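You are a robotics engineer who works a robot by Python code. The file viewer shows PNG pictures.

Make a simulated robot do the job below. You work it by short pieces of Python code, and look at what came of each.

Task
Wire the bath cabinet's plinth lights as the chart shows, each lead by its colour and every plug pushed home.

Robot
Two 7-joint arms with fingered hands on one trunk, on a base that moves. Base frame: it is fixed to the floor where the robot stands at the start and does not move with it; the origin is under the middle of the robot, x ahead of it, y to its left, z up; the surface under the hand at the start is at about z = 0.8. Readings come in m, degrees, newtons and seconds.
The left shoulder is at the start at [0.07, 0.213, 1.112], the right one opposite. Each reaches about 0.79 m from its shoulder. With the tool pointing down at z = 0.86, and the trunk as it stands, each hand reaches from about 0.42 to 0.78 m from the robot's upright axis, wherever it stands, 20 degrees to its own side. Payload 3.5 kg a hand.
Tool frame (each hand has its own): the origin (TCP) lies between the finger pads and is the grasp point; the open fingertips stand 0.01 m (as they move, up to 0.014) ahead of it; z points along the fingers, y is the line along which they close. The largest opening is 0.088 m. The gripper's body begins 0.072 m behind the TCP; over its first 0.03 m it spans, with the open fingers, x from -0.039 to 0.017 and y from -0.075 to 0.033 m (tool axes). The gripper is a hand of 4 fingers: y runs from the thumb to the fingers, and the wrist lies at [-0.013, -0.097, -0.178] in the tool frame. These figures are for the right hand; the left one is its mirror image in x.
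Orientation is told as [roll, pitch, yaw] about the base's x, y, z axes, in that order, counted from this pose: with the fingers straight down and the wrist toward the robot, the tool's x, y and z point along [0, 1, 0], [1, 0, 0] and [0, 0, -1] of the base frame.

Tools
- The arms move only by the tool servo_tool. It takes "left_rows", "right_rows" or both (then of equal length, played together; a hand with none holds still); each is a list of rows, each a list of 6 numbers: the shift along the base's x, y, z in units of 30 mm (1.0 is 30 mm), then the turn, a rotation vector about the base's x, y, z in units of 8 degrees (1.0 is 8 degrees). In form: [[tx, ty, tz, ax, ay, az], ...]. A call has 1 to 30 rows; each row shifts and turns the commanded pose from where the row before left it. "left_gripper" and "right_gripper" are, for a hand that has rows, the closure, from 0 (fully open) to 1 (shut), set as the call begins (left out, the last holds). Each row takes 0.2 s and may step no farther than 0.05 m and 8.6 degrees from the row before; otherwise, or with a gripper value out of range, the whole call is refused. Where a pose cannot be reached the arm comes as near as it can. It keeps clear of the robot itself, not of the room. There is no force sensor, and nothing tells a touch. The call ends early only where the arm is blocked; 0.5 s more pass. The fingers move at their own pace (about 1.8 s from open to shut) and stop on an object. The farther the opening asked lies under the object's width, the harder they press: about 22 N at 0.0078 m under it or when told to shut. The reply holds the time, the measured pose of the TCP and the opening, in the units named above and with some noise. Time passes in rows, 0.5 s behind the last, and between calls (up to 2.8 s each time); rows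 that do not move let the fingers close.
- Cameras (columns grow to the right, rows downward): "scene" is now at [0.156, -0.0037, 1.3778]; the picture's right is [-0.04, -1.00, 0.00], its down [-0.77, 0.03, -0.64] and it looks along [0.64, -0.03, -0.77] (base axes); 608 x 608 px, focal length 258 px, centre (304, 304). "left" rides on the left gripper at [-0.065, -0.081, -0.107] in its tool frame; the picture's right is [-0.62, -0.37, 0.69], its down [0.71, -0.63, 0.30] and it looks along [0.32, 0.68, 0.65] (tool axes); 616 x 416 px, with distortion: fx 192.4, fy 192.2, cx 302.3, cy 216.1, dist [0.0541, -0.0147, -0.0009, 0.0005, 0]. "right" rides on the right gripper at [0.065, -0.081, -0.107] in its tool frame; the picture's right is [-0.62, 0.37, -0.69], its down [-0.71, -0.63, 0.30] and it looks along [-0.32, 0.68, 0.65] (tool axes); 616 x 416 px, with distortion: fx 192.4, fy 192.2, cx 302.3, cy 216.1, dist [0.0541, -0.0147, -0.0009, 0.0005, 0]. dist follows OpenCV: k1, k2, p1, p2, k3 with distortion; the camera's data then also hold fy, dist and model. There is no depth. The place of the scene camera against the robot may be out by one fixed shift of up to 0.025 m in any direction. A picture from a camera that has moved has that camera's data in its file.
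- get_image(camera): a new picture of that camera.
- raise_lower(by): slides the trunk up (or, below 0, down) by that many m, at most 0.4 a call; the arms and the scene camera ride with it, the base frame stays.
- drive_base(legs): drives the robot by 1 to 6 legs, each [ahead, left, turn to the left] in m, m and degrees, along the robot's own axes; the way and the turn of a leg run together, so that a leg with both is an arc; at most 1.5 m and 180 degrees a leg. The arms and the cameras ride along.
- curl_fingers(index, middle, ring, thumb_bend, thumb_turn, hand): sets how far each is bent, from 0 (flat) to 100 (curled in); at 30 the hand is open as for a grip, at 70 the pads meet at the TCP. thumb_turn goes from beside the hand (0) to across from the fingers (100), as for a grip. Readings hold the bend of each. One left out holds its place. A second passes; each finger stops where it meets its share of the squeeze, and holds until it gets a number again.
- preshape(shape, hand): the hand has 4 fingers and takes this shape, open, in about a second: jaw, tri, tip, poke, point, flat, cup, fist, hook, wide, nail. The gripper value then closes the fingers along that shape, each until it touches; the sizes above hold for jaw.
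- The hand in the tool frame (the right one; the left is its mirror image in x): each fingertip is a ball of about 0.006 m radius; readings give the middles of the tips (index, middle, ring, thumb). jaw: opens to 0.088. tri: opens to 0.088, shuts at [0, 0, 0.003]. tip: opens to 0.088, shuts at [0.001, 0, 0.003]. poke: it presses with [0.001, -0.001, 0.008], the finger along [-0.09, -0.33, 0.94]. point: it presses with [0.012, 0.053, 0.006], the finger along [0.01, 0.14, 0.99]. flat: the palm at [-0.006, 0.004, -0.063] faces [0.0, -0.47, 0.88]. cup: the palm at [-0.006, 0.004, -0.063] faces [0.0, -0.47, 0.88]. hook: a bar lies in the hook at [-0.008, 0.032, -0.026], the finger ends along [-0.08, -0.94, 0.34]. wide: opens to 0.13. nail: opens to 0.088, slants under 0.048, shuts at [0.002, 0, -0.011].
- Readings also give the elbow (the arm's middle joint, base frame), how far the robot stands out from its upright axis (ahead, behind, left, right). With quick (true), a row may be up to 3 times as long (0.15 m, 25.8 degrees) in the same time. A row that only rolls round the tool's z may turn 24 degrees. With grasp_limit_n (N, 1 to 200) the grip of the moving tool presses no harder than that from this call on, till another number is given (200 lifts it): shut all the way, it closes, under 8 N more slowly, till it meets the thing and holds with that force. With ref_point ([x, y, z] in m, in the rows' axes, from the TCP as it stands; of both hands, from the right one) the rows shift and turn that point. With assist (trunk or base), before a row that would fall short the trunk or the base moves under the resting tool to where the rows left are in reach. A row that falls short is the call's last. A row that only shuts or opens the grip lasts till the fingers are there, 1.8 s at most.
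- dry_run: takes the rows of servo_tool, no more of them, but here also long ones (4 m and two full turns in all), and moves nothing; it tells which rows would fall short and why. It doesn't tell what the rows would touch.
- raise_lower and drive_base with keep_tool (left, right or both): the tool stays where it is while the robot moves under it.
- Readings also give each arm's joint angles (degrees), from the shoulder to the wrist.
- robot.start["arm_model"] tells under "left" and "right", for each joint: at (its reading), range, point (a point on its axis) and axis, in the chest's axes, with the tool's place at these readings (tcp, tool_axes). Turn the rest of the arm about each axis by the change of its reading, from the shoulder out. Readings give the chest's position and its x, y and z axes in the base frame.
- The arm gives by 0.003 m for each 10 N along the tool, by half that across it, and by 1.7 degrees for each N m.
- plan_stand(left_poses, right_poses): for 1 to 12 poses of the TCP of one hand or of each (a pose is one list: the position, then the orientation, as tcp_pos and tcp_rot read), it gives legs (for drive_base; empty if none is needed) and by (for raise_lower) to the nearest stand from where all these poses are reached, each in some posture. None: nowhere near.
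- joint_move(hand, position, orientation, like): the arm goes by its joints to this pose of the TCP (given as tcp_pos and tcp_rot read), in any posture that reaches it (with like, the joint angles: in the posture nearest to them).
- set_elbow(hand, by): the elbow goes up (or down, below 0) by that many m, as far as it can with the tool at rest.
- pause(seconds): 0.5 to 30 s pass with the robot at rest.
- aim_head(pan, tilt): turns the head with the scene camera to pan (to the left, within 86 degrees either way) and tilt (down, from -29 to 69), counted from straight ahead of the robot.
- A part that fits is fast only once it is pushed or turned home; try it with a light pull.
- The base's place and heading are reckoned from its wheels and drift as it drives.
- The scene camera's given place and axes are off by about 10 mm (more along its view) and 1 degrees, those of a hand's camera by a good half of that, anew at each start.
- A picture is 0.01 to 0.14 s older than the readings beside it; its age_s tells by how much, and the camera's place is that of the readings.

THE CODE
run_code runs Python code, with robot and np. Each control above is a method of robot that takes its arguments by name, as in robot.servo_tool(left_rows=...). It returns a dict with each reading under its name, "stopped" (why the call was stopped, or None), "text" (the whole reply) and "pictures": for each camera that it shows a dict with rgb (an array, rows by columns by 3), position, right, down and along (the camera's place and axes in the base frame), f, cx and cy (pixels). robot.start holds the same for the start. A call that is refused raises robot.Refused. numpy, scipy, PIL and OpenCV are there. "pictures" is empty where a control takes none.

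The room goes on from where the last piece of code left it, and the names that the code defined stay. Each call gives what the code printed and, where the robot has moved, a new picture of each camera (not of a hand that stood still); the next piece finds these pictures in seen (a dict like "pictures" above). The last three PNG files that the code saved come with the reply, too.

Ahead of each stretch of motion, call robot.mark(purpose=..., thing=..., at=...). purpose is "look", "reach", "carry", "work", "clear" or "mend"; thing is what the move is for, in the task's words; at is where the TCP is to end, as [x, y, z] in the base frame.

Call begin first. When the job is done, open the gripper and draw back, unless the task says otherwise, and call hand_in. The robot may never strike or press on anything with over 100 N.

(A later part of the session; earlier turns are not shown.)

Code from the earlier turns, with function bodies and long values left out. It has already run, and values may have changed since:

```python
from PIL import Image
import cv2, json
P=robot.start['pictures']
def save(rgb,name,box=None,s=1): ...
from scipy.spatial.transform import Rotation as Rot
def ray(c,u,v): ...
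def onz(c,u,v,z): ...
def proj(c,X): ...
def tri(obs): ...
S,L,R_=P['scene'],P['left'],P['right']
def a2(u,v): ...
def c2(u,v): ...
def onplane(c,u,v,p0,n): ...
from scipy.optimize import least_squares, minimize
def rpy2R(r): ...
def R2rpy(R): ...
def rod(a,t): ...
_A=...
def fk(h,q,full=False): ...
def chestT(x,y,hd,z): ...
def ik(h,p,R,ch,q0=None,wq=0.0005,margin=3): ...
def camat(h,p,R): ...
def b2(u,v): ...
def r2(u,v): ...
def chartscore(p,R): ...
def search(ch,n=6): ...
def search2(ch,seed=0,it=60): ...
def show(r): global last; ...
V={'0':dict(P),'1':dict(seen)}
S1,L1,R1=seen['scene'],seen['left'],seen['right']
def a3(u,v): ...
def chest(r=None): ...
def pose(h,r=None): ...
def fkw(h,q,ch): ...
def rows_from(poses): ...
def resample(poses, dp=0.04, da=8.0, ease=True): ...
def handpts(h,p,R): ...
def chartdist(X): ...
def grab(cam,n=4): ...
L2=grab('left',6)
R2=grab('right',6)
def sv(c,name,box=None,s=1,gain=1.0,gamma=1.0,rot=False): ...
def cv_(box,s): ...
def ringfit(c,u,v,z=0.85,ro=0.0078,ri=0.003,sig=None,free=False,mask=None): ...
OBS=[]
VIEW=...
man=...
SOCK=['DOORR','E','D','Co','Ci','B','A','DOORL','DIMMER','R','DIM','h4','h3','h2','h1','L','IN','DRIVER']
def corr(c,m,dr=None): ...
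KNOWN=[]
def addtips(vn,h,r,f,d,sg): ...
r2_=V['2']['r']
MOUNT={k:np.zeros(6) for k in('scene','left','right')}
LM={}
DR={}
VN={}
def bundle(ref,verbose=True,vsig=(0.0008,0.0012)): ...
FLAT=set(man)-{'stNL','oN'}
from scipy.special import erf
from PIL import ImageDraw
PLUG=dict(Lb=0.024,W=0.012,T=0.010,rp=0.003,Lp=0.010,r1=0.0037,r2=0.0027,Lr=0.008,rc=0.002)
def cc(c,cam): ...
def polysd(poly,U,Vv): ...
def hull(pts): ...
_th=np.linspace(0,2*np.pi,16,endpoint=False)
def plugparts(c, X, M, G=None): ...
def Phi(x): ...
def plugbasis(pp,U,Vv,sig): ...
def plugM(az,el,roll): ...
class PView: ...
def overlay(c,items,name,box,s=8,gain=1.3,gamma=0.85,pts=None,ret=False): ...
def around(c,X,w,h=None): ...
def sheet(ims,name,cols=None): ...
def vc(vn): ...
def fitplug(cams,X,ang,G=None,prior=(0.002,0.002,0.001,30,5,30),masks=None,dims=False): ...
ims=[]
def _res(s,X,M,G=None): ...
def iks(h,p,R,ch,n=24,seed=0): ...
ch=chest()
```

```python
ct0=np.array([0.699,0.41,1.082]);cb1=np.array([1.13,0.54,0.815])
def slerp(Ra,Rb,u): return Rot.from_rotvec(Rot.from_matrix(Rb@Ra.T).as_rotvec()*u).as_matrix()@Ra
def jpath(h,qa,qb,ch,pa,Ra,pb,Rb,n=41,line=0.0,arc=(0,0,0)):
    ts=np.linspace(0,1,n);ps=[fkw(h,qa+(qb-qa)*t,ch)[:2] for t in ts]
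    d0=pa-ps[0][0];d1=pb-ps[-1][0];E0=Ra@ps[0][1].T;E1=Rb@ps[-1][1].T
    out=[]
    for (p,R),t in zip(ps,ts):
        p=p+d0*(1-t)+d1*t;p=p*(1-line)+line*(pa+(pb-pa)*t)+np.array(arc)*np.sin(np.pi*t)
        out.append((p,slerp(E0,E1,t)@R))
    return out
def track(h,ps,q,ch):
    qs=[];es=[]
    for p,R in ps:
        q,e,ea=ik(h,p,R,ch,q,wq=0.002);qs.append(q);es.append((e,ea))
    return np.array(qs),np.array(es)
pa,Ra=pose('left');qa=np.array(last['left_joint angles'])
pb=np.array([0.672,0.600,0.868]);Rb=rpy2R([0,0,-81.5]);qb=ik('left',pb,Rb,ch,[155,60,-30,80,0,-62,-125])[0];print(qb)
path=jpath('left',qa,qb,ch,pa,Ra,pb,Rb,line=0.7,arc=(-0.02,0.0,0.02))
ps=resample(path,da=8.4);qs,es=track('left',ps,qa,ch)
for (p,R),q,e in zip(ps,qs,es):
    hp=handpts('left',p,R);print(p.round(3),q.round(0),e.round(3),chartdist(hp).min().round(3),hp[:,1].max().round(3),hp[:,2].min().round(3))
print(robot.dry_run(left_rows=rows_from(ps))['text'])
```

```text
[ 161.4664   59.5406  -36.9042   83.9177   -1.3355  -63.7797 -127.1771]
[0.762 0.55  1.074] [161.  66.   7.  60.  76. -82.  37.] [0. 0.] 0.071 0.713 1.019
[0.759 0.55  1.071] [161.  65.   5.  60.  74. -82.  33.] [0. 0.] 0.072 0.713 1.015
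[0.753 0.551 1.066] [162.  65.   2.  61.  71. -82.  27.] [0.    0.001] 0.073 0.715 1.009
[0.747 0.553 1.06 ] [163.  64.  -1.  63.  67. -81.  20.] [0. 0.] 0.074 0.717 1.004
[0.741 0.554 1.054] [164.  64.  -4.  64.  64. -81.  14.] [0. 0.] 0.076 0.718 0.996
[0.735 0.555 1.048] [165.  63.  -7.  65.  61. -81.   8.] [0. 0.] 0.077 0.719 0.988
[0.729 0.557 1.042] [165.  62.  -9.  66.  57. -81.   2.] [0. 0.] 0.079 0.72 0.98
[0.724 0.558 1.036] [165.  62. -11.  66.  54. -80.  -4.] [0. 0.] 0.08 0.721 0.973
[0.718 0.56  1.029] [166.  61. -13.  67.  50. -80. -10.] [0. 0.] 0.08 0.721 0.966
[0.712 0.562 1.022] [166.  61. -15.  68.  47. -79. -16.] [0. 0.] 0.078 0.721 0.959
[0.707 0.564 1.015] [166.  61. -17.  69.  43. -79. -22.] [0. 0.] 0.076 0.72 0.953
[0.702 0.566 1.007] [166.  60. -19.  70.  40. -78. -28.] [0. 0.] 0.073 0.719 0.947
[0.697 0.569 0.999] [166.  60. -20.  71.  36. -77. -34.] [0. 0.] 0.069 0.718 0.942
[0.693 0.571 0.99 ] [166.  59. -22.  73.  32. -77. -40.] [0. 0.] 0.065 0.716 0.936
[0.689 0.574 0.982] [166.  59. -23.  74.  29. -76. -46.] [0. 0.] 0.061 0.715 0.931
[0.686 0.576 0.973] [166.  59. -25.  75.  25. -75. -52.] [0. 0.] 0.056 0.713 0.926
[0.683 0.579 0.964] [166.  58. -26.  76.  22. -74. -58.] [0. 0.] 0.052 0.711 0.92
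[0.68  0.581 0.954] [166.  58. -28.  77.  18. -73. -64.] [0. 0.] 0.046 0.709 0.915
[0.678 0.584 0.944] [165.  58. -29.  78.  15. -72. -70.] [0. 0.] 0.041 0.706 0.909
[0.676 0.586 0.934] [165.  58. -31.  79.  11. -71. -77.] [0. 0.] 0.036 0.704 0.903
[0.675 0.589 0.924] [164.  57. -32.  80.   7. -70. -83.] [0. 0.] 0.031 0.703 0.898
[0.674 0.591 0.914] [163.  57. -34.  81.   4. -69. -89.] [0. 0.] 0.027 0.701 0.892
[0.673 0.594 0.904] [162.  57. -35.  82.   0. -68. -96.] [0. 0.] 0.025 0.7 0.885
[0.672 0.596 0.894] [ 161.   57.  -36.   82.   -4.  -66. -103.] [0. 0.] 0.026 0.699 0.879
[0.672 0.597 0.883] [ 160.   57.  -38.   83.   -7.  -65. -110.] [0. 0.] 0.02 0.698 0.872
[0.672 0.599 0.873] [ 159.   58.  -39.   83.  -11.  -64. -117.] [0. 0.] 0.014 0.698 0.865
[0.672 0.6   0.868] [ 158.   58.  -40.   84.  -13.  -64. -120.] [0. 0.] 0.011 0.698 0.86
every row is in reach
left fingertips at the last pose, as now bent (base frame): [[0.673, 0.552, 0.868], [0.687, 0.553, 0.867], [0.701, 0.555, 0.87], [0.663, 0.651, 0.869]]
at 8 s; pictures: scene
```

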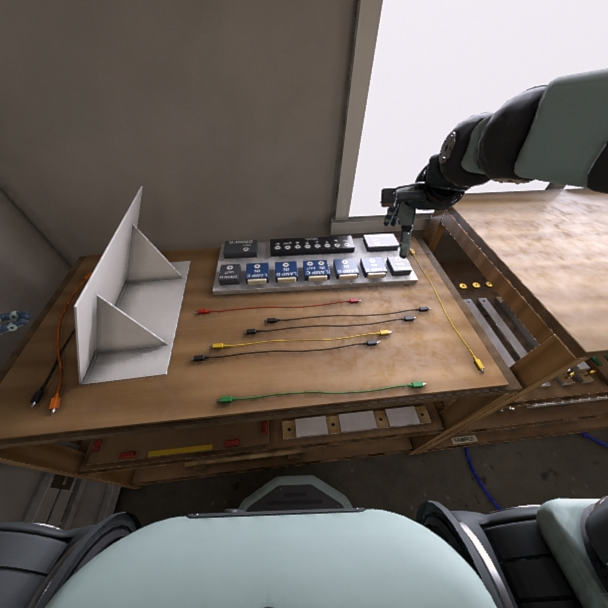

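```python
def go(left=None,right=None,**kw):
    # left/right: lists of poses (first = present pose)
    L_=rows_from(left) if left else None;R__=rows_from(right) if right else None
    n=max(len(L_ or []),len(R__ or []))
    for X in (L_,R__):
        if X is not None:
            while len(X)<n: X.append([0.]*6)
    for i in range(0,n,30):
        a=dict(kw) if i==0 else {k:v for k,v in kw.items() if not k.endswith('gripper')}
        if L_ is not None: a['left_rows']=L_[i:i+30]
        if R__ is not None: a['right_rows']=R__[i:i+30]
        r=robot.servo_tool(**a)
        if r['stopped']: break
    global last;last=r
    print('t',r['time'],'stopped:',r['stopped'])
    for h,ps_ in(('left',left),('right',right)):
        if ps_:
            p,R=pose(h,r);CMD[h]=ps_[-1]
            print(' ',h,p,r[h+'_tcp_rot'],'err mm',((p-ps_[-1][0])*1000).round(1),'deg',np.degrees(Rot.from_matrix(R@ps_[-1][1].T).as_rotvec()).round(1),'w',r[h+'_width'],'q',r[h+'_joint angles'])
    return r
CMD={}
def mark(purpose,thing,at): robot.mark(purpose=purpose,thing=thing,at=[round(float(x),4) for x in at])
mark('reach','orange lead',[0.673,0.6,0.825])
r=go(left=ps,left_gripper=0.63)
print(r['left_fingertips'],r['left_bend'],r['chest position'])
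L3=grab('left',6);c=cc(L3,'left')
sv(L3,'a.png',(230,170,400,340),7,1.4,0.85)
print(proj(c,LM['oN']))
```

```text
t 13.1 stopped: None
  left [0.6711 0.6021 0.8684] [0.3, -0.4, -81.4] err mm [-0.9  2.1  0.4] deg [-0.4 -0.4  0.1] w 0.0324 q [162.1, 58.6, -39.6, 84.6, -6.0, -63.9, -124.8]
[[-0.0055, 0.0226, 0.0035], [0.0089, 0.0223, 0.0031], [0.0224, 0.0233, 0.0001], [-0.0005, -0.0223, 0.0023]] [55.0, 56.0, 55.0, 55.0, 100.0] [0.2559, 0.1462, 1.1107]
[330.875  257.8916]
at 13 s; pictures: scene, left, a.png
```

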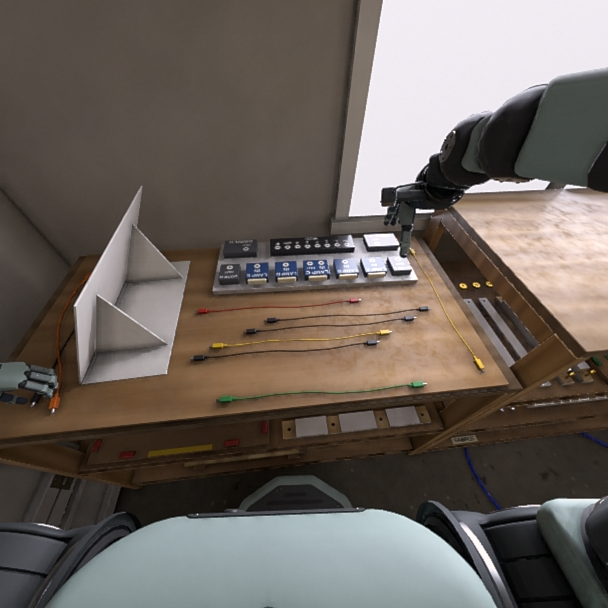

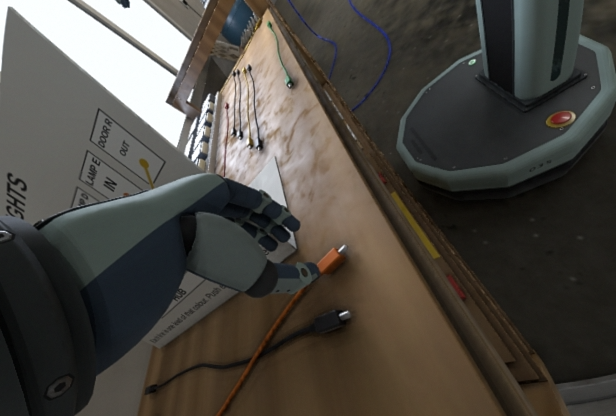

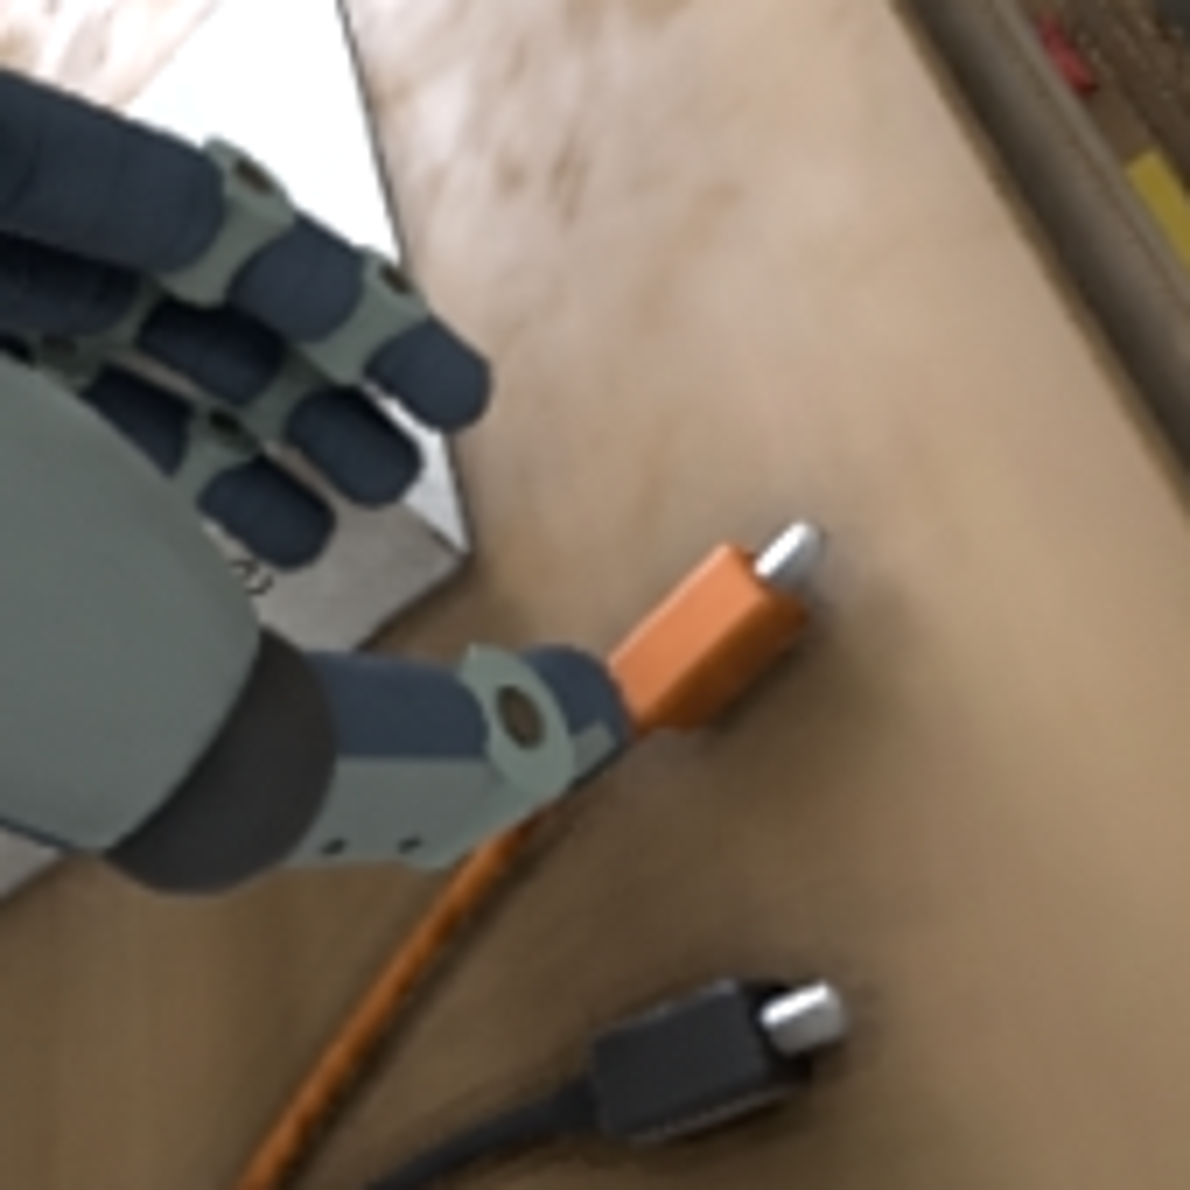

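```python
VIEW['L3']=(L3,'left',1);f=cv_((230,170),7)
addtips('L3','left',last,f,{0:(443,380),1:(372,455),2:(283,518),3:(572,705)},1.2)
OBS+= [('L3','oN',*f(703,640),1.0),('L3','kN',*f(688,1058),1.0),('L3','stNL',*f(466,552),0.7)]
bundle(1)
mk=np.ones((416,616),np.uint8);cv2.fillPoly(mk,[np.round([f(*p) for p in [(300,640),(470,635),(580,638),(620,665),(645,730),(560,815),(420,880),(300,880)]]).astype(np.int32)],0)
ims=[];FIT={}
for n,ang in(('oN',(190,0,-40)),('kN',(178,0,0))):
    cams=[vc(v) for v in('L3','L2','S1')];x,(X,M,g),e=fitplug(cams,LM[n],ang,dims=True,masks=[mk,None,None]);print(n,x.round(1),e);FIT[n]=x
    for c in cams: ims.append(overlay(c,[plugparts(c,X,M,g)],'',around(c,X,26),8,ret=True))
sheet(ims,'a.png',3)
```

```text
L0 rms 0.21 max yR 0.95 noise [-0.1 -0.1  0.2] [-0.01  0.01  0.  ]
L1 rms 0.11 max cL 0.49 noise [-0.1  0.8 -0.4] [-0.02  0.   -0.01]
L2 rms 0.17 max oN 0.27 noise [-0.3 -0.5 -0.2] [ 0.03 -0.02  0.01]
   known [[-0.0, 1.8], [-0.3, 1.3], [1.4, 1.0], [-0.7, -3.7]]
L3 rms 0.78 max oN 1.52 noise [1.2 0.  0.4] [ 0.    0.01 -0.01]
   known [[1.3, -0.1], [1.1, 0.7], [1.8, 0.3], [-1.0, 0.4]]
R0 rms 0.15 max redR 0.49 noise [ 0.4 -0.1 -0.7] [ 0.05  0.01 -0.01]
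R1 rms 0.18 max R 0.98 noise [-0.5  0.1  1. ] [-0.04  0.    0.01]
   known [[-1.2, 2.3], [-0.7, 0.1], [-0.1, 0.6], [0.7, -2.8]]
S0 rms 0.17 max kN 0.55 noise [-0.8  0.1 -0.2] [-0.01 -0.02  0.01]
   known [[-1.0, -0.4], [-0.6, -0.1], [-0.1, 0.4], [-0.6, -0.4]]
S1 rms 0.15 max gR 0.44 noise [ 0.9 -0.   0.2] [ 0.02  0.02 -0.01]
   known [[-0.6, 0.8], [-0.2, 1.2], [-0.8, -0.3], [1.2, 0.3], [0.2, 0.1], [0.0, 0.1]]
scene [ 16.2   9.2 -38. ] [ 0.45 -0.09 -0.87]
left [ 7.7  3.6 -1.4] [-0.06  0.38 -0.82]
right [-3.   2.   5.1] [0.43 0.53 0.12]
drift 0 [-0.0007 -0.0003] -0.09
drift 1 [0. 0.] 0.0
oN [675.3 600.3 820.5 188.1  -5.2 -56.4  23.7  11.1   7.6   8.1   1. ] 1.2768383004219965
kN [699.  645.7 818.6 177.4   3.2 -11.9  24.7  10.7  10.9   9.    0.9] 1.0279262959893387
at 13 s; pictures: a.png
```

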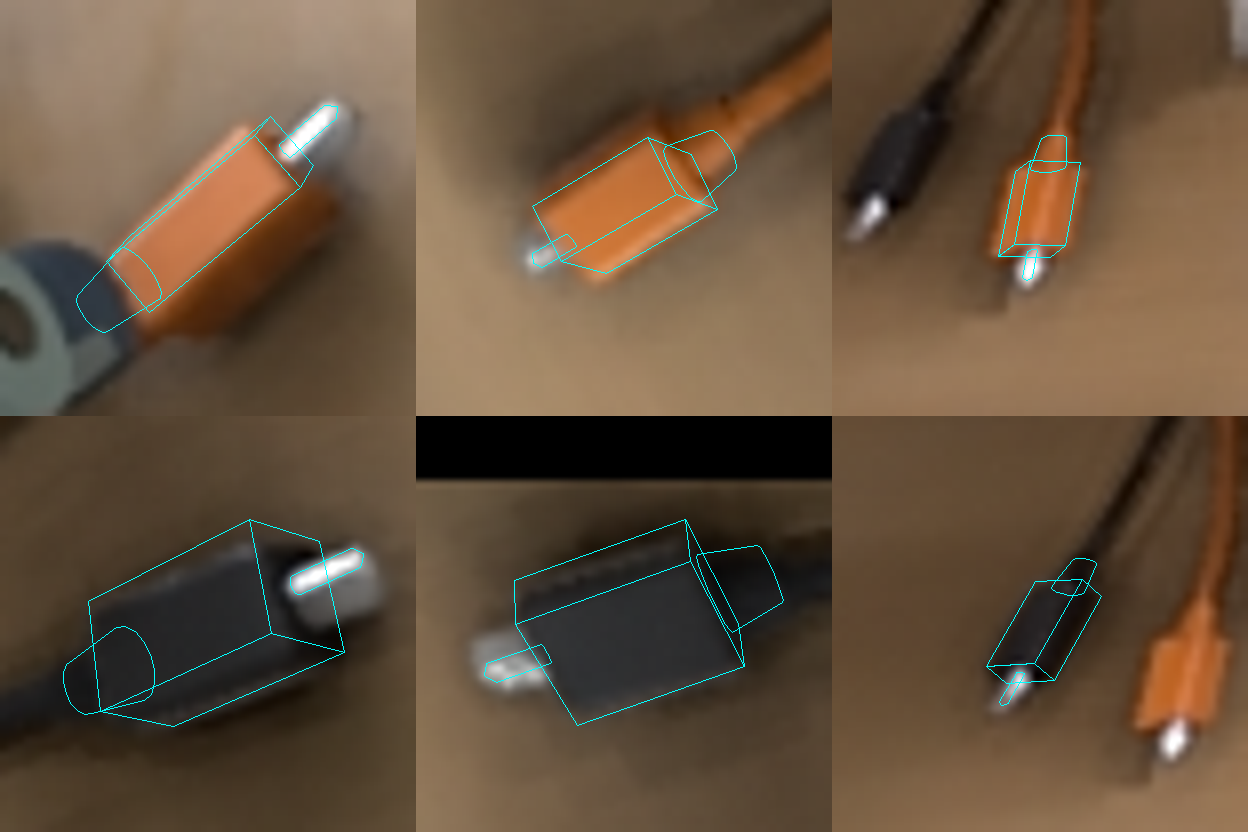

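```python
PLUG.update(rp=0.00275,Lp=0.0095)
class PView:
    lum=0.3
    def __init__(s,c,X,M,mask=None,pad=3.0,sig=0.7,G=None):
        s.c=c;s.sig=sig;pp=plugparts(c,X,M,G);allp=np.vstack([pp['box'],pp['pin'],pp['rel']])
        H,W=c['rgb'].shape[:2];lo=np.maximum(np.floor(allp.min(0)-pad-1),0).astype(int);hi=np.minimum(np.ceil(allp.max(0)+pad+1),[W-1,H-1]).astype(int)
        U,Vv=np.meshgrid(np.arange(lo[0],hi[0]+1),np.arange(lo[1],hi[1]+1))
        sd=np.max([polysd(pp[k],U,Vv).min(-1) for k in('box','pin','rel')],0);m=sd>-pad
        if mask is not None: m&=mask[Vv,U]>0
        s.U,s.V=U[m].astype(float),Vv[m].astype(float);I=np.asarray(c['rgb'],float)[Vv[m],U[m]]
        b=np.median(I[sd[m]<-pad+1.5],0);sc=np.linalg.norm(b);b/=sc
        s.I=I@(np.eye(3)-(1-s.lum)*np.outer(b,b))*(150/max(sc,60))
        s.un=(s.U-s.U.mean())/10;s.vn=(s.V-s.V.mean())/10
    def res(s,X,M,G=None):
        pp=plugparts(s.c,X,M,G);B=plugbasis(pp,s.U,s.V,s.sig);bg=np.clip(1-sum(B),0,1)
        e=proj(s.c,np.array([X+M[:,0]*0.012,X+M[:,0]*0.022]));d=e[1]-e[0];d/=np.linalg.norm(d)
        t=((s.U-e[0,0])*d[1]-(s.V-e[0,1])*d[0])/(0.00275*s.c['f']/np.dot(X-s.c['position'],s.c['along']))
        pb_=[B[-2]*np.exp(-((t-k)/0.4)**2) for k in(-.5,0,.5)]
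        A=np.stack(B+pb_+[bg,bg*s.un,bg*s.vn],1)
        k=np.linalg.solve(A.T@A+np.eye(A.shape[1])*1e-2,A.T@s.I)
        return (A@k-s.I).ravel()/4
def fitplug(cams,X,ang,G=None,prior=(0.002,0.002,0.001,30,3,30),masks=None,dims=False):
    x0=np.r_[np.array(X)*1000,ang];x=x0.copy();G=dict(G or PLUG);keys=['Lb','W','T','Lp']
    if dims: x=np.r_[x,[G[k]*1000 for k in keys]]
    ps=np.r_[np.array(prior[:3])*1000,prior[3:]];xd0=x[6:].copy()
    def un(x):
        g=dict(G)
        if dims: g.update({k:v/1000 for k,v in zip(keys,x[6:])})
        return x[:3]/1000,plugM(*x[3:6]),g
    for sig,pad in((1.2,4),(0.8,3)):
        Xc,Mc,g=un(x);pv=[PView(c,Xc,Mc,None if masks is None else masks[i],pad,sig,g) for i,c in enumerate(cams)]
        f=lambda x:np.r_[np.concatenate([v.res(*un(x)) for v in pv]),(x[:6]-x0)/ps*3,(x[6:]-xd0)/2]
        def J(x):
            f0=f(x);return np.stack([(f(x+np.eye(len(x))[i]*h)-f0)/h for i,h in enumerate([.02]*3+[.2]*3+[.02]*(len(x)-6))],1)
        s=least_squares(f,x,J,loss='soft_l1',f_scale=3,max_nfev=25);x=s.x
    return x,un(x),np.sqrt(np.mean(s.fun**2))
ims=[]
for n,ang in(('oN',(190,0,-40)),('kN',(178,0,0))):
    cams=[vc(v) for v in('L3','L2','S1')];x,(X,M,g),e=fitplug(cams,LM[n],ang,dims=True,masks=[mk,None,None]);print(n,x.round(1),e);FIT[n]=x
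    for c in cams: ims.append(overlay(c,[plugparts(c,X,M,g)],'',around(c,X,26),8,ret=True))
sheet(ims,'a.png',3)
```

```text
oN [675.1 600.8 820.1 189.7  -3.3 -54.1  23.8  11.6   7.3   7.8] 1.6129275139107213
kN [698.5 645.4 819.  176.5   2.  -12.7  25.6  10.7   7.    7.2] 1.8206374394055762
at 13 s; pictures: a.png
```

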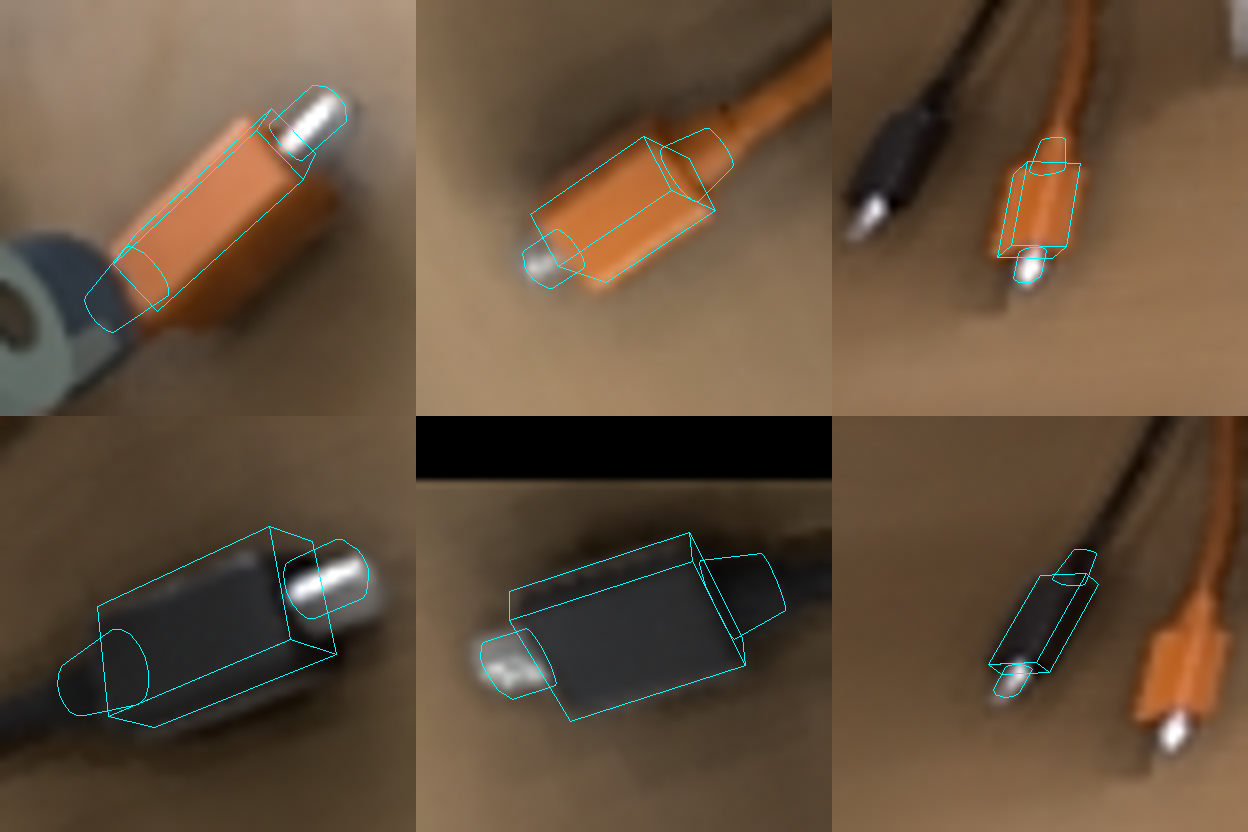

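```python
def fit1(c,X,ang,mask=None,G=None,prior=(0.003,0.003,0.0003,20,2,30),starts=((0,0,0),),dims=False):
    best=None
    for dx,dy,dr in starts:
        o=fitplug([c],np.array(X)+[dx,dy,0],(ang[0],ang[1],ang[2]+dr),G,prior,[mask],dims)
        if best is None or o[2]<best[2]: best=o
    return best
c=vc('L3');ims=[]
for n,p,z,ang in(('oN',(705,640),0.821,(189,0,-40)),('kN',(690,1060),0.819,(177,0,0))):
    X0=onz(c,*f(*p),z)
    for dm in (False,True):
        x,(X,M,g),e=fit1(c,X0,ang,mk,starts=((0,0,0),(0,0,-15),(0,0,15)),dims=dm);print(n,x.round(1),e)
        ims.append(overlay(c,[plugparts(c,X,M,g)],'',around(c,X,26),11,gain=1.6,ret=True))
    FIT[n]=x
sheet(ims,'a.png',2)
```

```text
oN [675.4 602.9 819.2 194.3  -4.8  -2.7] 1.3458210145566343
oN [673.7 603.5 821.1 191.7  -2.   -0.7  23.5   9.9  10.3   7.4] 1.0473943232745047
kN [706.7 644.2 809.1 179.  -13.4  -8.3] 2.777930521652248
kN [698.8 646.5 819.  176.7  -0.9  -9.6  25.5  10.5   9.3   7.2] 1.4832744293835871
at 13 s; pictures: a.png
```

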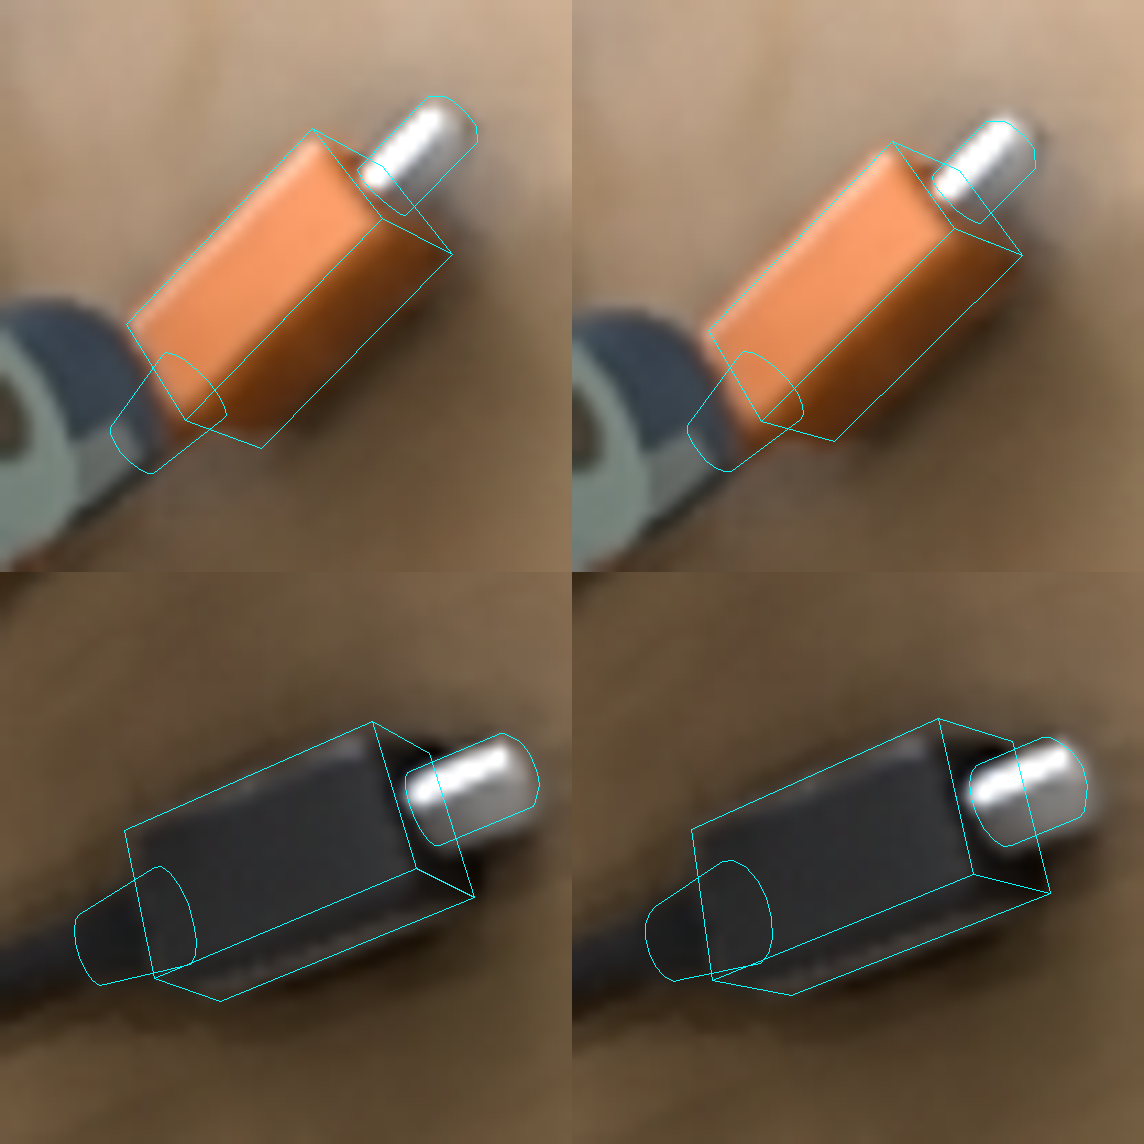

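```python
PLUG.update(W=0.0108,T=0.0108,Lp=0.008,Lb=0.024)
def camM(c): return Rot.from_matrix(np.array([c['right'],c['down'],c['along']]).T).as_matrix()
for h,lst in(('left',[(L,robot.start),(L2,r2_),(L3,last)]),('right',[(R_,robot.start),(R2,r2_),(grab('right',1),last)])):
    for c,r_ in lst:
        p,R=pose(h,r_);print(h,R.T@(c['position']-p),np.degrees(Rot.from_matrix(R.T@camM(c)).as_rotvec()),c['position'],'fk err',(fkw(h,r_[h+'_joint angles'],chest(r_))[0]-p))
for i in range(3):
    g=robot.get_image(camera='left');print(g['pictures']['left']['position'],g['pictures']['left']['age_s'],g['taken'])
print(R1['position'],R2['position'])
```

```text
left [-0.0635 -0.0815 -0.1075] [ -44.8416  -43.733  -128.4634] [0.4343 0.1623 1.2643] fk err [-0.0033  0.      0.0005]
left [-0.0658 -0.0826 -0.1076] [ -45.1143  -43.6577 -128.2546] [0.7839 0.6866 1.1328] fk err [-0.0027  0.0004  0.0024]
left [-0.0636 -0.0816 -0.1088] [ -44.8406  -43.6618 -128.2808] [0.5953 0.6739 0.9763] fk err [-0.0016 -0.0013  0.0017]
right [ 0.066  -0.0803 -0.1067] [-45.0742  43.6783 128.3998] [ 0.4426 -0.1378  1.225 ] fk err [-0.0018  0.      0.0003]
right [ 0.0659 -0.0815 -0.1083] [-45.059   43.6609 128.5541] [ 0.6641 -0.0655  1.2269] fk err [-0.0028 -0.0007  0.0015]
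right [ 0.066  -0.0816 -0.1082] [-45.0626  43.6508 128.5553] [ 0.6642 -0.0654  1.2268] fk err [-0.0018 -0.0004  0.0013]
[0.5953 0.6739 0.9763] 0.044 
[0.5953 0.6739 0.9763] 0.044 
[0.5953 0.6739 0.9763] 0.044 
[ 0.6639 -0.0663  1.2239] [ 0.6641 -0.0655  1.2269]
at 13 s; pictures: none, as the robot has not moved
```

```python
CT={'left':np.array([-0.065,-0.0813,-0.1075]),'right':np.array([0.065,-0.0813,-0.1075])}
CR={'left':Rot.from_rotvec(np.radians([-45.0,-43.67,-128.42])).as_matrix(),'right':Rot.from_rotvec(np.radians([-45.0,43.67,128.42])).as_matrix()}
def toolof(h,c):
    R=camM(c)@CR[h].T;return np.array(c['position'])-R@CT[h],R
def tool(h): return toolof(h,robot.get_image(camera=h)['pictures'][h])
def camat(h,p,R):
    c=dict(P[h]);c['position']=np.array(p)+R@CT[h];c['right'],c['down'],c['along']=(R@CR[h]).T;return corr(c,MOUNT[h])
from scipy.interpolate import CubicSpline,PchipInterpolator
from scipy.spatial.transform import RotationSpline
def spline(wps,n=80):
    s=[0]
    for (p0,Ra),(p1,Rb) in zip(wps[:-1],wps[1:]):
        s.append(s[-1]+max(np.linalg.norm(np.array(p1)-p0)/0.04,np.degrees(Rot.from_matrix(Rb@Ra.T).magnitude())/8,0.3))
    s=np.array(s);t=np.linspace(0,s[-1],n)
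    Pp=PchipInterpolator(s,np.array([w[0] for w in wps],float))(t)
    Q=Rot.from_matrix(np.array([w[1] for w in wps])).as_quat()
    for i in range(1,len(Q)):
        if Q[i]@Q[i-1]<0: Q[i]*=-1
    Rs=Rot.from_quat(PchipInterpolator(s,Q)(t)).as_matrix()
    return list(zip(Pp,Rs))
def Ry_tool(R,a): return R@Rot.from_euler('y',a,degrees=True).as_matrix()
print(tool('left')[0],pose('left')[0])
Rg=rpy2R([0,0,-79]);print('pin dir tool',Rg.T@[-1,0,0],Ry_tool(Rg,-30)@[-1,0,0],Ry_tool(Rg,30)@[-1,0,0])
def W(p,yaw,tilt): return (np.array(p,float),Ry_tool(rpy2R([0,0,yaw]),tilt))
for sg in (1,):
    wps=[W([0.675,0.603,0.826],-79,0),W([0.668,0.603,0.87],-79,0),W([0.63,0.60,1.05],-72,20),W([0.615,0.57,1.19],-55,40),W([0.625,0.47,1.235],-35,50),W([0.64,0.22,1.21],-10,50),W([0.625,0.03,1.03],-6,30),W([0.605,-0.13,0.87],-6,5),W([0.602,-0.15,0.826],-6,0)]
    ps=resample(spline(wps));qs,es=track('left',ps,np.array(last['left_joint angles']),chest())
    for (p,R),q,e in zip(ps,qs,es): print(p.round(3),q.round(0),e.round(3),fkw('left',q,chest())[2][[3,5]].round(2).tolist())
```

```text
[0.6721 0.6024 0.8696] [0.6711 0.6021 0.8684]
pin dir tool [-0.9816 -0.1908  0.    ] [-0.8501 -0.1652  0.5   ] [-0.8501 -0.1652 -0.5   ]
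[0.675 0.603 0.826] [ 153.   63.  -33.   81.   -6.  -60. -125.] [0.    0.001] [[0.48, 0.6, 1.2], [0.67, 0.7, 1.0]]
[0.672 0.603 0.845] [ 158.   61.  -37.   83.   -6.  -61. -124.] [0.    0.001] [[0.47, 0.6, 1.22], [0.67, 0.7, 1.02]]
[0.665 0.603 0.884] [ 167.   57.  -43.   87.   -6.  -63. -123.] [0.    0.001] [[0.46, 0.59, 1.25], [0.66, 0.7, 1.06]]
[0.657 0.603 0.922] [ 167.   49.  -54.   90.  -30.  -62. -108.] [0.    0.006] [[0.45, 0.57, 1.28], [0.64, 0.7, 1.1]]
[0.648 0.602 0.96 ] [167.  42. -63.  92. -50. -58. -98.] [0.    0.003] [[0.45, 0.55, 1.3], [0.62, 0.69, 1.14]]
[0.639 0.601 0.999] [167.  35. -72.  95. -65. -53. -93.] [0.    0.002] [[0.45, 0.53, 1.33], [0.59, 0.69, 1.17]]
[0.632 0.6   1.037] [167.  30. -80.  97. -76. -48. -90.] [0.    0.001] [[0.45, 0.5, 1.35], [0.56, 0.68, 1.21]]
[0.626 0.598 1.076] [167.  22. -85. 101. -81. -43. -89.] [0.003 2.187] [[0.44, 0.47, 1.37], [0.54, 0.66, 1.24]]
[0.622 0.593 1.114] [167.  13. -90. 107. -81. -38. -90.] [0.008 5.868] [[0.44, 0.43, 1.38], [0.52, 0.63, 1.28]]
[0.617 0.585 1.152] [167.   4. -94. 112. -81. -33. -88.] [0.011 8.437] [[0.43, 0.38, 1.4], [0.51, 0.6, 1.31]]
[0.615 0.572 1.186] [167.  -5. -97. 117. -81. -29. -85.] [0.01  8.812] [[0.42, 0.34, 1.4], [0.49, 0.56, 1.33]]
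[0.617 0.55  1.208] [167. -13. -99. 121. -81. -25. -81.] [0.007 6.05 ] [[0.41, 0.3, 1.4], [0.48, 0.53, 1.35]]
[0.62  0.516 1.225] [ 167.  -20. -100.  125.  -81.  -23.  -75.] [0.007 1.332] [[0.4, 0.26, 1.39], [0.47, 0.49, 1.36]]
[0.624 0.478 1.234] [167. -20. -95. 122. -81. -23. -66.] [0.035 8.766] [[0.41, 0.26, 1.39], [0.49, 0.49, 1.36]]
[0.627 0.439 1.235] [167. -20. -90. 117. -81. -25. -56.] [ 0.055 18.082] [[0.41, 0.26, 1.39], [0.52, 0.48, 1.37]]
[0.631 0.4   1.233] [167. -20. -81. 106. -81. -34. -36.] [ 0.067 28.371] [[0.41, 0.26, 1.39], [0.56, 0.45, 1.4]]
[0.633 0.361 1.23 ] [167. -20. -62.  85. -81. -56.  -0.] [ 0.064 37.499] [[0.42, 0.26, 1.39], [0.63, 0.36, 1.45]]
[0.636 0.322 1.226] [167. -20. -38.  71. -81. -81.  33.] [ 0.06  39.365] [[0.43, 0.25, 1.38], [0.66, 0.24, 1.45]]
[0.638 0.284 1.221] [ 167.  -20.  -15.   67.  -81. -102.   60.] [ 0.056 36.51 ] [[0.43, 0.24, 1.38], [0.65, 0.14, 1.43]]
[0.64  0.245 1.215] [ 166.  -20.   -1.   67.  -81. -112.   76.] [ 0.048 31.996] [[0.43, 0.23, 1.37], [0.63, 0.09, 1.41]]
[0.64  0.207 1.206] [ 165.  -20.    5.   66.  -81. -112.   83.] [ 0.04  28.846] [[0.44, 0.23, 1.37], [0.62, 0.07, 1.4]]
[0.639 0.173 1.187] [ 162.  -20.   10.   65.  -81. -112.   90.] [ 0.035 28.043] [[0.45, 0.22, 1.36], [0.62, 0.05, 1.39]]
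[0.637 0.143 1.161] [ 158.  -20.   15.   64.  -81. -112.   97.] [ 0.034 29.018] [[0.47, 0.22, 1.36], [0.63, 0.03, 1.37]]
[0.634 0.117 1.133] [ 153.  -20.   18.   62.  -81. -112.  104.] [ 0.034 31.045] [[0.48, 0.21, 1.34], [0.63, 0.02, 1.35]]
[0.632 0.092 1.102] [ 148.  -20.   22.   60.  -81. -112.  110.] [ 0.037 33.748] [[0.51, 0.21, 1.33], [0.65, 0.0, 1.32]]
[0.629 0.068 1.072] [ 141.  -20.   24.   57.  -81. -112.  115.] [ 0.04  36.878] [[0.53, 0.2, 1.31], [0.66, -0.01, 1.3]]
[0.626 0.042 1.042] [ 134.  -20.   26.   53.  -81. -112.  118.] [ 0.045 40.216] [[0.55, 0.2, 1.28], [0.67, -0.01, 1.27]]
[0.623 0.014 1.015] [ 127.  -20.   28.   48.  -81. -112.  121.] [ 0.052 43.563] [[0.57, 0.19, 1.25], [0.69, -0.02, 1.25]]
[ 0.62  -0.015  0.989] [ 120.  -20.   30.   42.  -81. -112.  123.] [ 0.061 47.06 ] [[0.58, 0.19, 1.22], [0.71, -0.02, 1.22]]
[ 0.616 -0.045  0.964] [ 112.  -20.   32.   36.  -81. -112.  123.] [ 0.073 50.725] [[0.6, 0.19, 1.19], [0.72, -0.02, 1.2]]
[ 0.613 -0.073  0.937] [ 105.  -20.   34.   30.  -81. -112.  123.] [ 0.088 54.463] [[0.6, 0.18, 1.16], [0.74, -0.02, 1.17]]
[ 0.609 -0.101  0.909] [ 92. -20.  13.  11. -81. -82. 101.] [ 0.105 57.324] [[0.61, 0.19, 1.09], [0.78, 0.01, 1.1]]
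[ 0.606 -0.124  0.879] [ 86. -20.  -2.   5. -81. -62.  97.] [ 0.11  58.709] [[0.61, 0.2, 1.06], [0.78, 0.02, 1.05]]
[ 0.603 -0.143  0.844] [ 79. -20.  -7.   5. -73. -50.  84.] [ 0.109 60.571] [[0.61, 0.2, 1.03], [0.78, 0.02, 0.99]]
[ 0.602 -0.15   0.826] [ 76. -20.  -8.   5. -69. -45.  78.] [ 0.107 61.02 ] [[0.6, 0.2, 1.02], [0.78, 0.02, 0.96]]
at 13 s; pictures: none, as the robot has not moved
```

```python
wps=[W([0.675,0.603,0.826],-79,0),W([0.668,0.603,0.87],-77,0),W([0.63,0.595,1.04],-60,-25),W([0.615,0.56,1.17],-40,-50),W([0.625,0.45,1.225],-20,-60),W([0.645,0.21,1.20],-6,-60),W([0.63,0.03,1.03],-6,-35),W([0.607,-0.13,0.87],-6,-5),W([0.604,-0.15,0.826],-6,0)]
ps=resample(spline(wps));qs,es=track('left',ps,np.array(last['left_joint angles']),chest())
for (p,R),q,e in zip(ps,qs,es): print(p.round(3),q.round(0),e.round(3),fkw('left',q,chest())[2][[3,5]].round(2).tolist())
```

```text
[0.675 0.603 0.826] [ 153.   63.  -33.   81.   -6.  -60. -125.] [0.    0.001] [[0.48, 0.6, 1.2], [0.67, 0.7, 1.0]]
[0.672 0.603 0.845] [ 159.   62.  -38.   84.   -5.  -60. -124.] [0.    0.001] [[0.47, 0.6, 1.22], [0.66, 0.7, 1.02]]
[0.665 0.603 0.884] [ 167.   57.  -44.   87.   -8.  -62. -118.] [0.    0.002] [[0.45, 0.59, 1.25], [0.66, 0.7, 1.06]]
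[0.657 0.602 0.922] [ 167.   51.  -50.   87.  -25.  -66. -102.] [0.    0.005] [[0.46, 0.58, 1.27], [0.65, 0.7, 1.1]]
[0.647 0.601 0.959] [167.  49. -53.  83. -40. -72. -82.] [0.    0.006] [[0.45, 0.57, 1.28], [0.65, 0.71, 1.13]]
[0.639 0.598 0.995] [167.  52. -53.  75. -63. -80. -53.] [0.    0.014] [[0.45, 0.58, 1.27], [0.66, 0.71, 1.16]]
[0.632 0.596 1.03 ] [167.  54. -49.  69. -81. -85. -24.] [0.007 3.923] [[0.45, 0.58, 1.26], [0.66, 0.71, 1.19]]
[0.626 0.592 1.067] [167.  46. -54.  73. -81. -81. -19.] [ 0.02  10.972] [[0.46, 0.56, 1.29], [0.65, 0.69, 1.22]]
[0.621 0.586 1.1  ] [167.  39. -57.  76. -81. -78. -13.] [ 0.033 17.857] [[0.46, 0.54, 1.31], [0.65, 0.67, 1.25]]
[0.618 0.578 1.13 ] [167.  34. -59.  79. -81. -74.  -7.] [ 0.047 24.348] [[0.46, 0.51, 1.33], [0.65, 0.65, 1.27]]
[0.615 0.566 1.159] [167.  28. -63.  83. -81. -69.  -1.] [ 0.06  29.973] [[0.45, 0.49, 1.35], [0.64, 0.64, 1.28]]
[0.616 0.546 1.185] [167.  22. -66.  87. -81. -62.   5.] [ 0.071 33.444] [[0.45, 0.47, 1.36], [0.63, 0.62, 1.3]]
[0.619 0.515 1.206] [167.  16. -67.  92. -81. -54.  13.] [ 0.081 34.066] [[0.45, 0.44, 1.38], [0.62, 0.6, 1.31]]
[0.622 0.479 1.22 ] [167.  12. -67.  97. -81. -47.  20.] [ 0.089 32.199] [[0.45, 0.42, 1.38], [0.62, 0.57, 1.31]]
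[0.626 0.44  1.225] [ 167.   79.   31.   75.  -81. -112.   90.] [ 0.022 14.049] [[0.45, 0.62, 1.17], [0.64, 0.64, 1.32]]
[0.63  0.401 1.224] [ 167.   70.   20.   75.  -81. -101.   83.] [ 0.032 21.132] [[0.46, 0.61, 1.21], [0.67, 0.6, 1.33]]
[0.634 0.363 1.221] [167.  56.  -1.  78. -81. -80.  67.] [ 0.04  25.634] [[0.46, 0.57, 1.26], [0.7, 0.56, 1.31]]
[0.638 0.324 1.218] [167.  33. -29.  97. -81. -46.  41.] [ 0.059 20.282] [[0.47, 0.5, 1.34], [0.7, 0.5, 1.26]]
[0.641 0.285 1.213] [167.  19. -37. 111. -81. -31.  32.] [ 0.06  14.979] [[0.46, 0.44, 1.37], [0.67, 0.46, 1.24]]
[0.644 0.247 1.207] [167.  11. -38. 120. -81. -21.  28.] [ 0.053 13.257] [[0.46, 0.4, 1.38], [0.65, 0.43, 1.23]]
[0.645 0.209 1.2  ] [167.   4. -36. 126. -81. -12.  26.] [ 0.046 12.596] [[0.45, 0.37, 1.39], [0.63, 0.39, 1.23]]
[0.644 0.173 1.184] [167.  -4. -34. 132. -81.  -4.  24.] [ 0.039 11.595] [[0.45, 0.33, 1.39], [0.62, 0.36, 1.22]]
[0.642 0.143 1.159] [167. -13. -33. 137. -81.   2.  23.] [0.031 9.982] [[0.44, 0.28, 1.39], [0.6, 0.32, 1.21]]
[0.64  0.116 1.131] [167. -20. -30. 140. -81.   8.  22.] [0.021 9.785] [[0.43, 0.24, 1.38], [0.59, 0.29, 1.2]]
[0.637 0.091 1.101] [167. -20. -21. 141. -74.  14.  21.] [ 0.017 11.725] [[0.43, 0.24, 1.38], [0.59, 0.27, 1.18]]
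[0.634 0.067 1.071] [167. -20.  -9. 141. -62.  22.  23.] [ 0.018 12.048] [[0.43, 0.23, 1.38], [0.58, 0.24, 1.16]]
[0.631 0.041 1.041] [167.   5.  41. 138.  13.  15.  48.] [0.    0.015] [[0.45, 0.34, 1.39], [0.55, 0.17, 1.18]]
[0.628 0.013 1.014] [165.  -5.  45. 133.  16.  15.  54.] [0.    0.001] [[0.45, 0.28, 1.39], [0.54, 0.13, 1.16]]
[ 0.624 -0.016  0.989] [163. -14.  49. 127.  19.  11.  58.] [0.    0.001] [[0.44, 0.24, 1.37], [0.54, 0.09, 1.14]]
[ 0.62  -0.045  0.963] [157. -20.  54. 119.  28.   6.  58.] [0.    0.002] [[0.46, 0.2, 1.35], [0.53, 0.04, 1.12]]
[ 0.616 -0.074  0.937] [137. -20.  66. 107.  54.   6.  48.] [0.   0.01] [[0.52, 0.19, 1.3], [0.53, -0.0, 1.1]]
[ 0.611 -0.101  0.909] [109. -20.  83.  93.  81.  20.  31.] [0.003 2.562] [[0.59, 0.17, 1.2], [0.53, -0.03, 1.08]]
[ 0.608 -0.125  0.878] [ 98. -20.  85.  86.  81.  28.  20.] [0.011 9.138] [[0.6, 0.17, 1.15], [0.54, -0.05, 1.05]]
[ 0.605 -0.143  0.844] [ 85. -20.  90.  80.  81.  40.   7.] [ 0.017 14.179] [[0.6, 0.17, 1.09], [0.54, -0.06, 1.02]]
[ 0.604 -0.15   0.826] [ 74. -20.  95.  76.  81.  52.  -3.] [ 0.018 16.01 ] [[0.59, 0.17, 1.04], [0.54, -0.06, 0.99]]
at 13 s; pictures: none, as the robot has not moved
```

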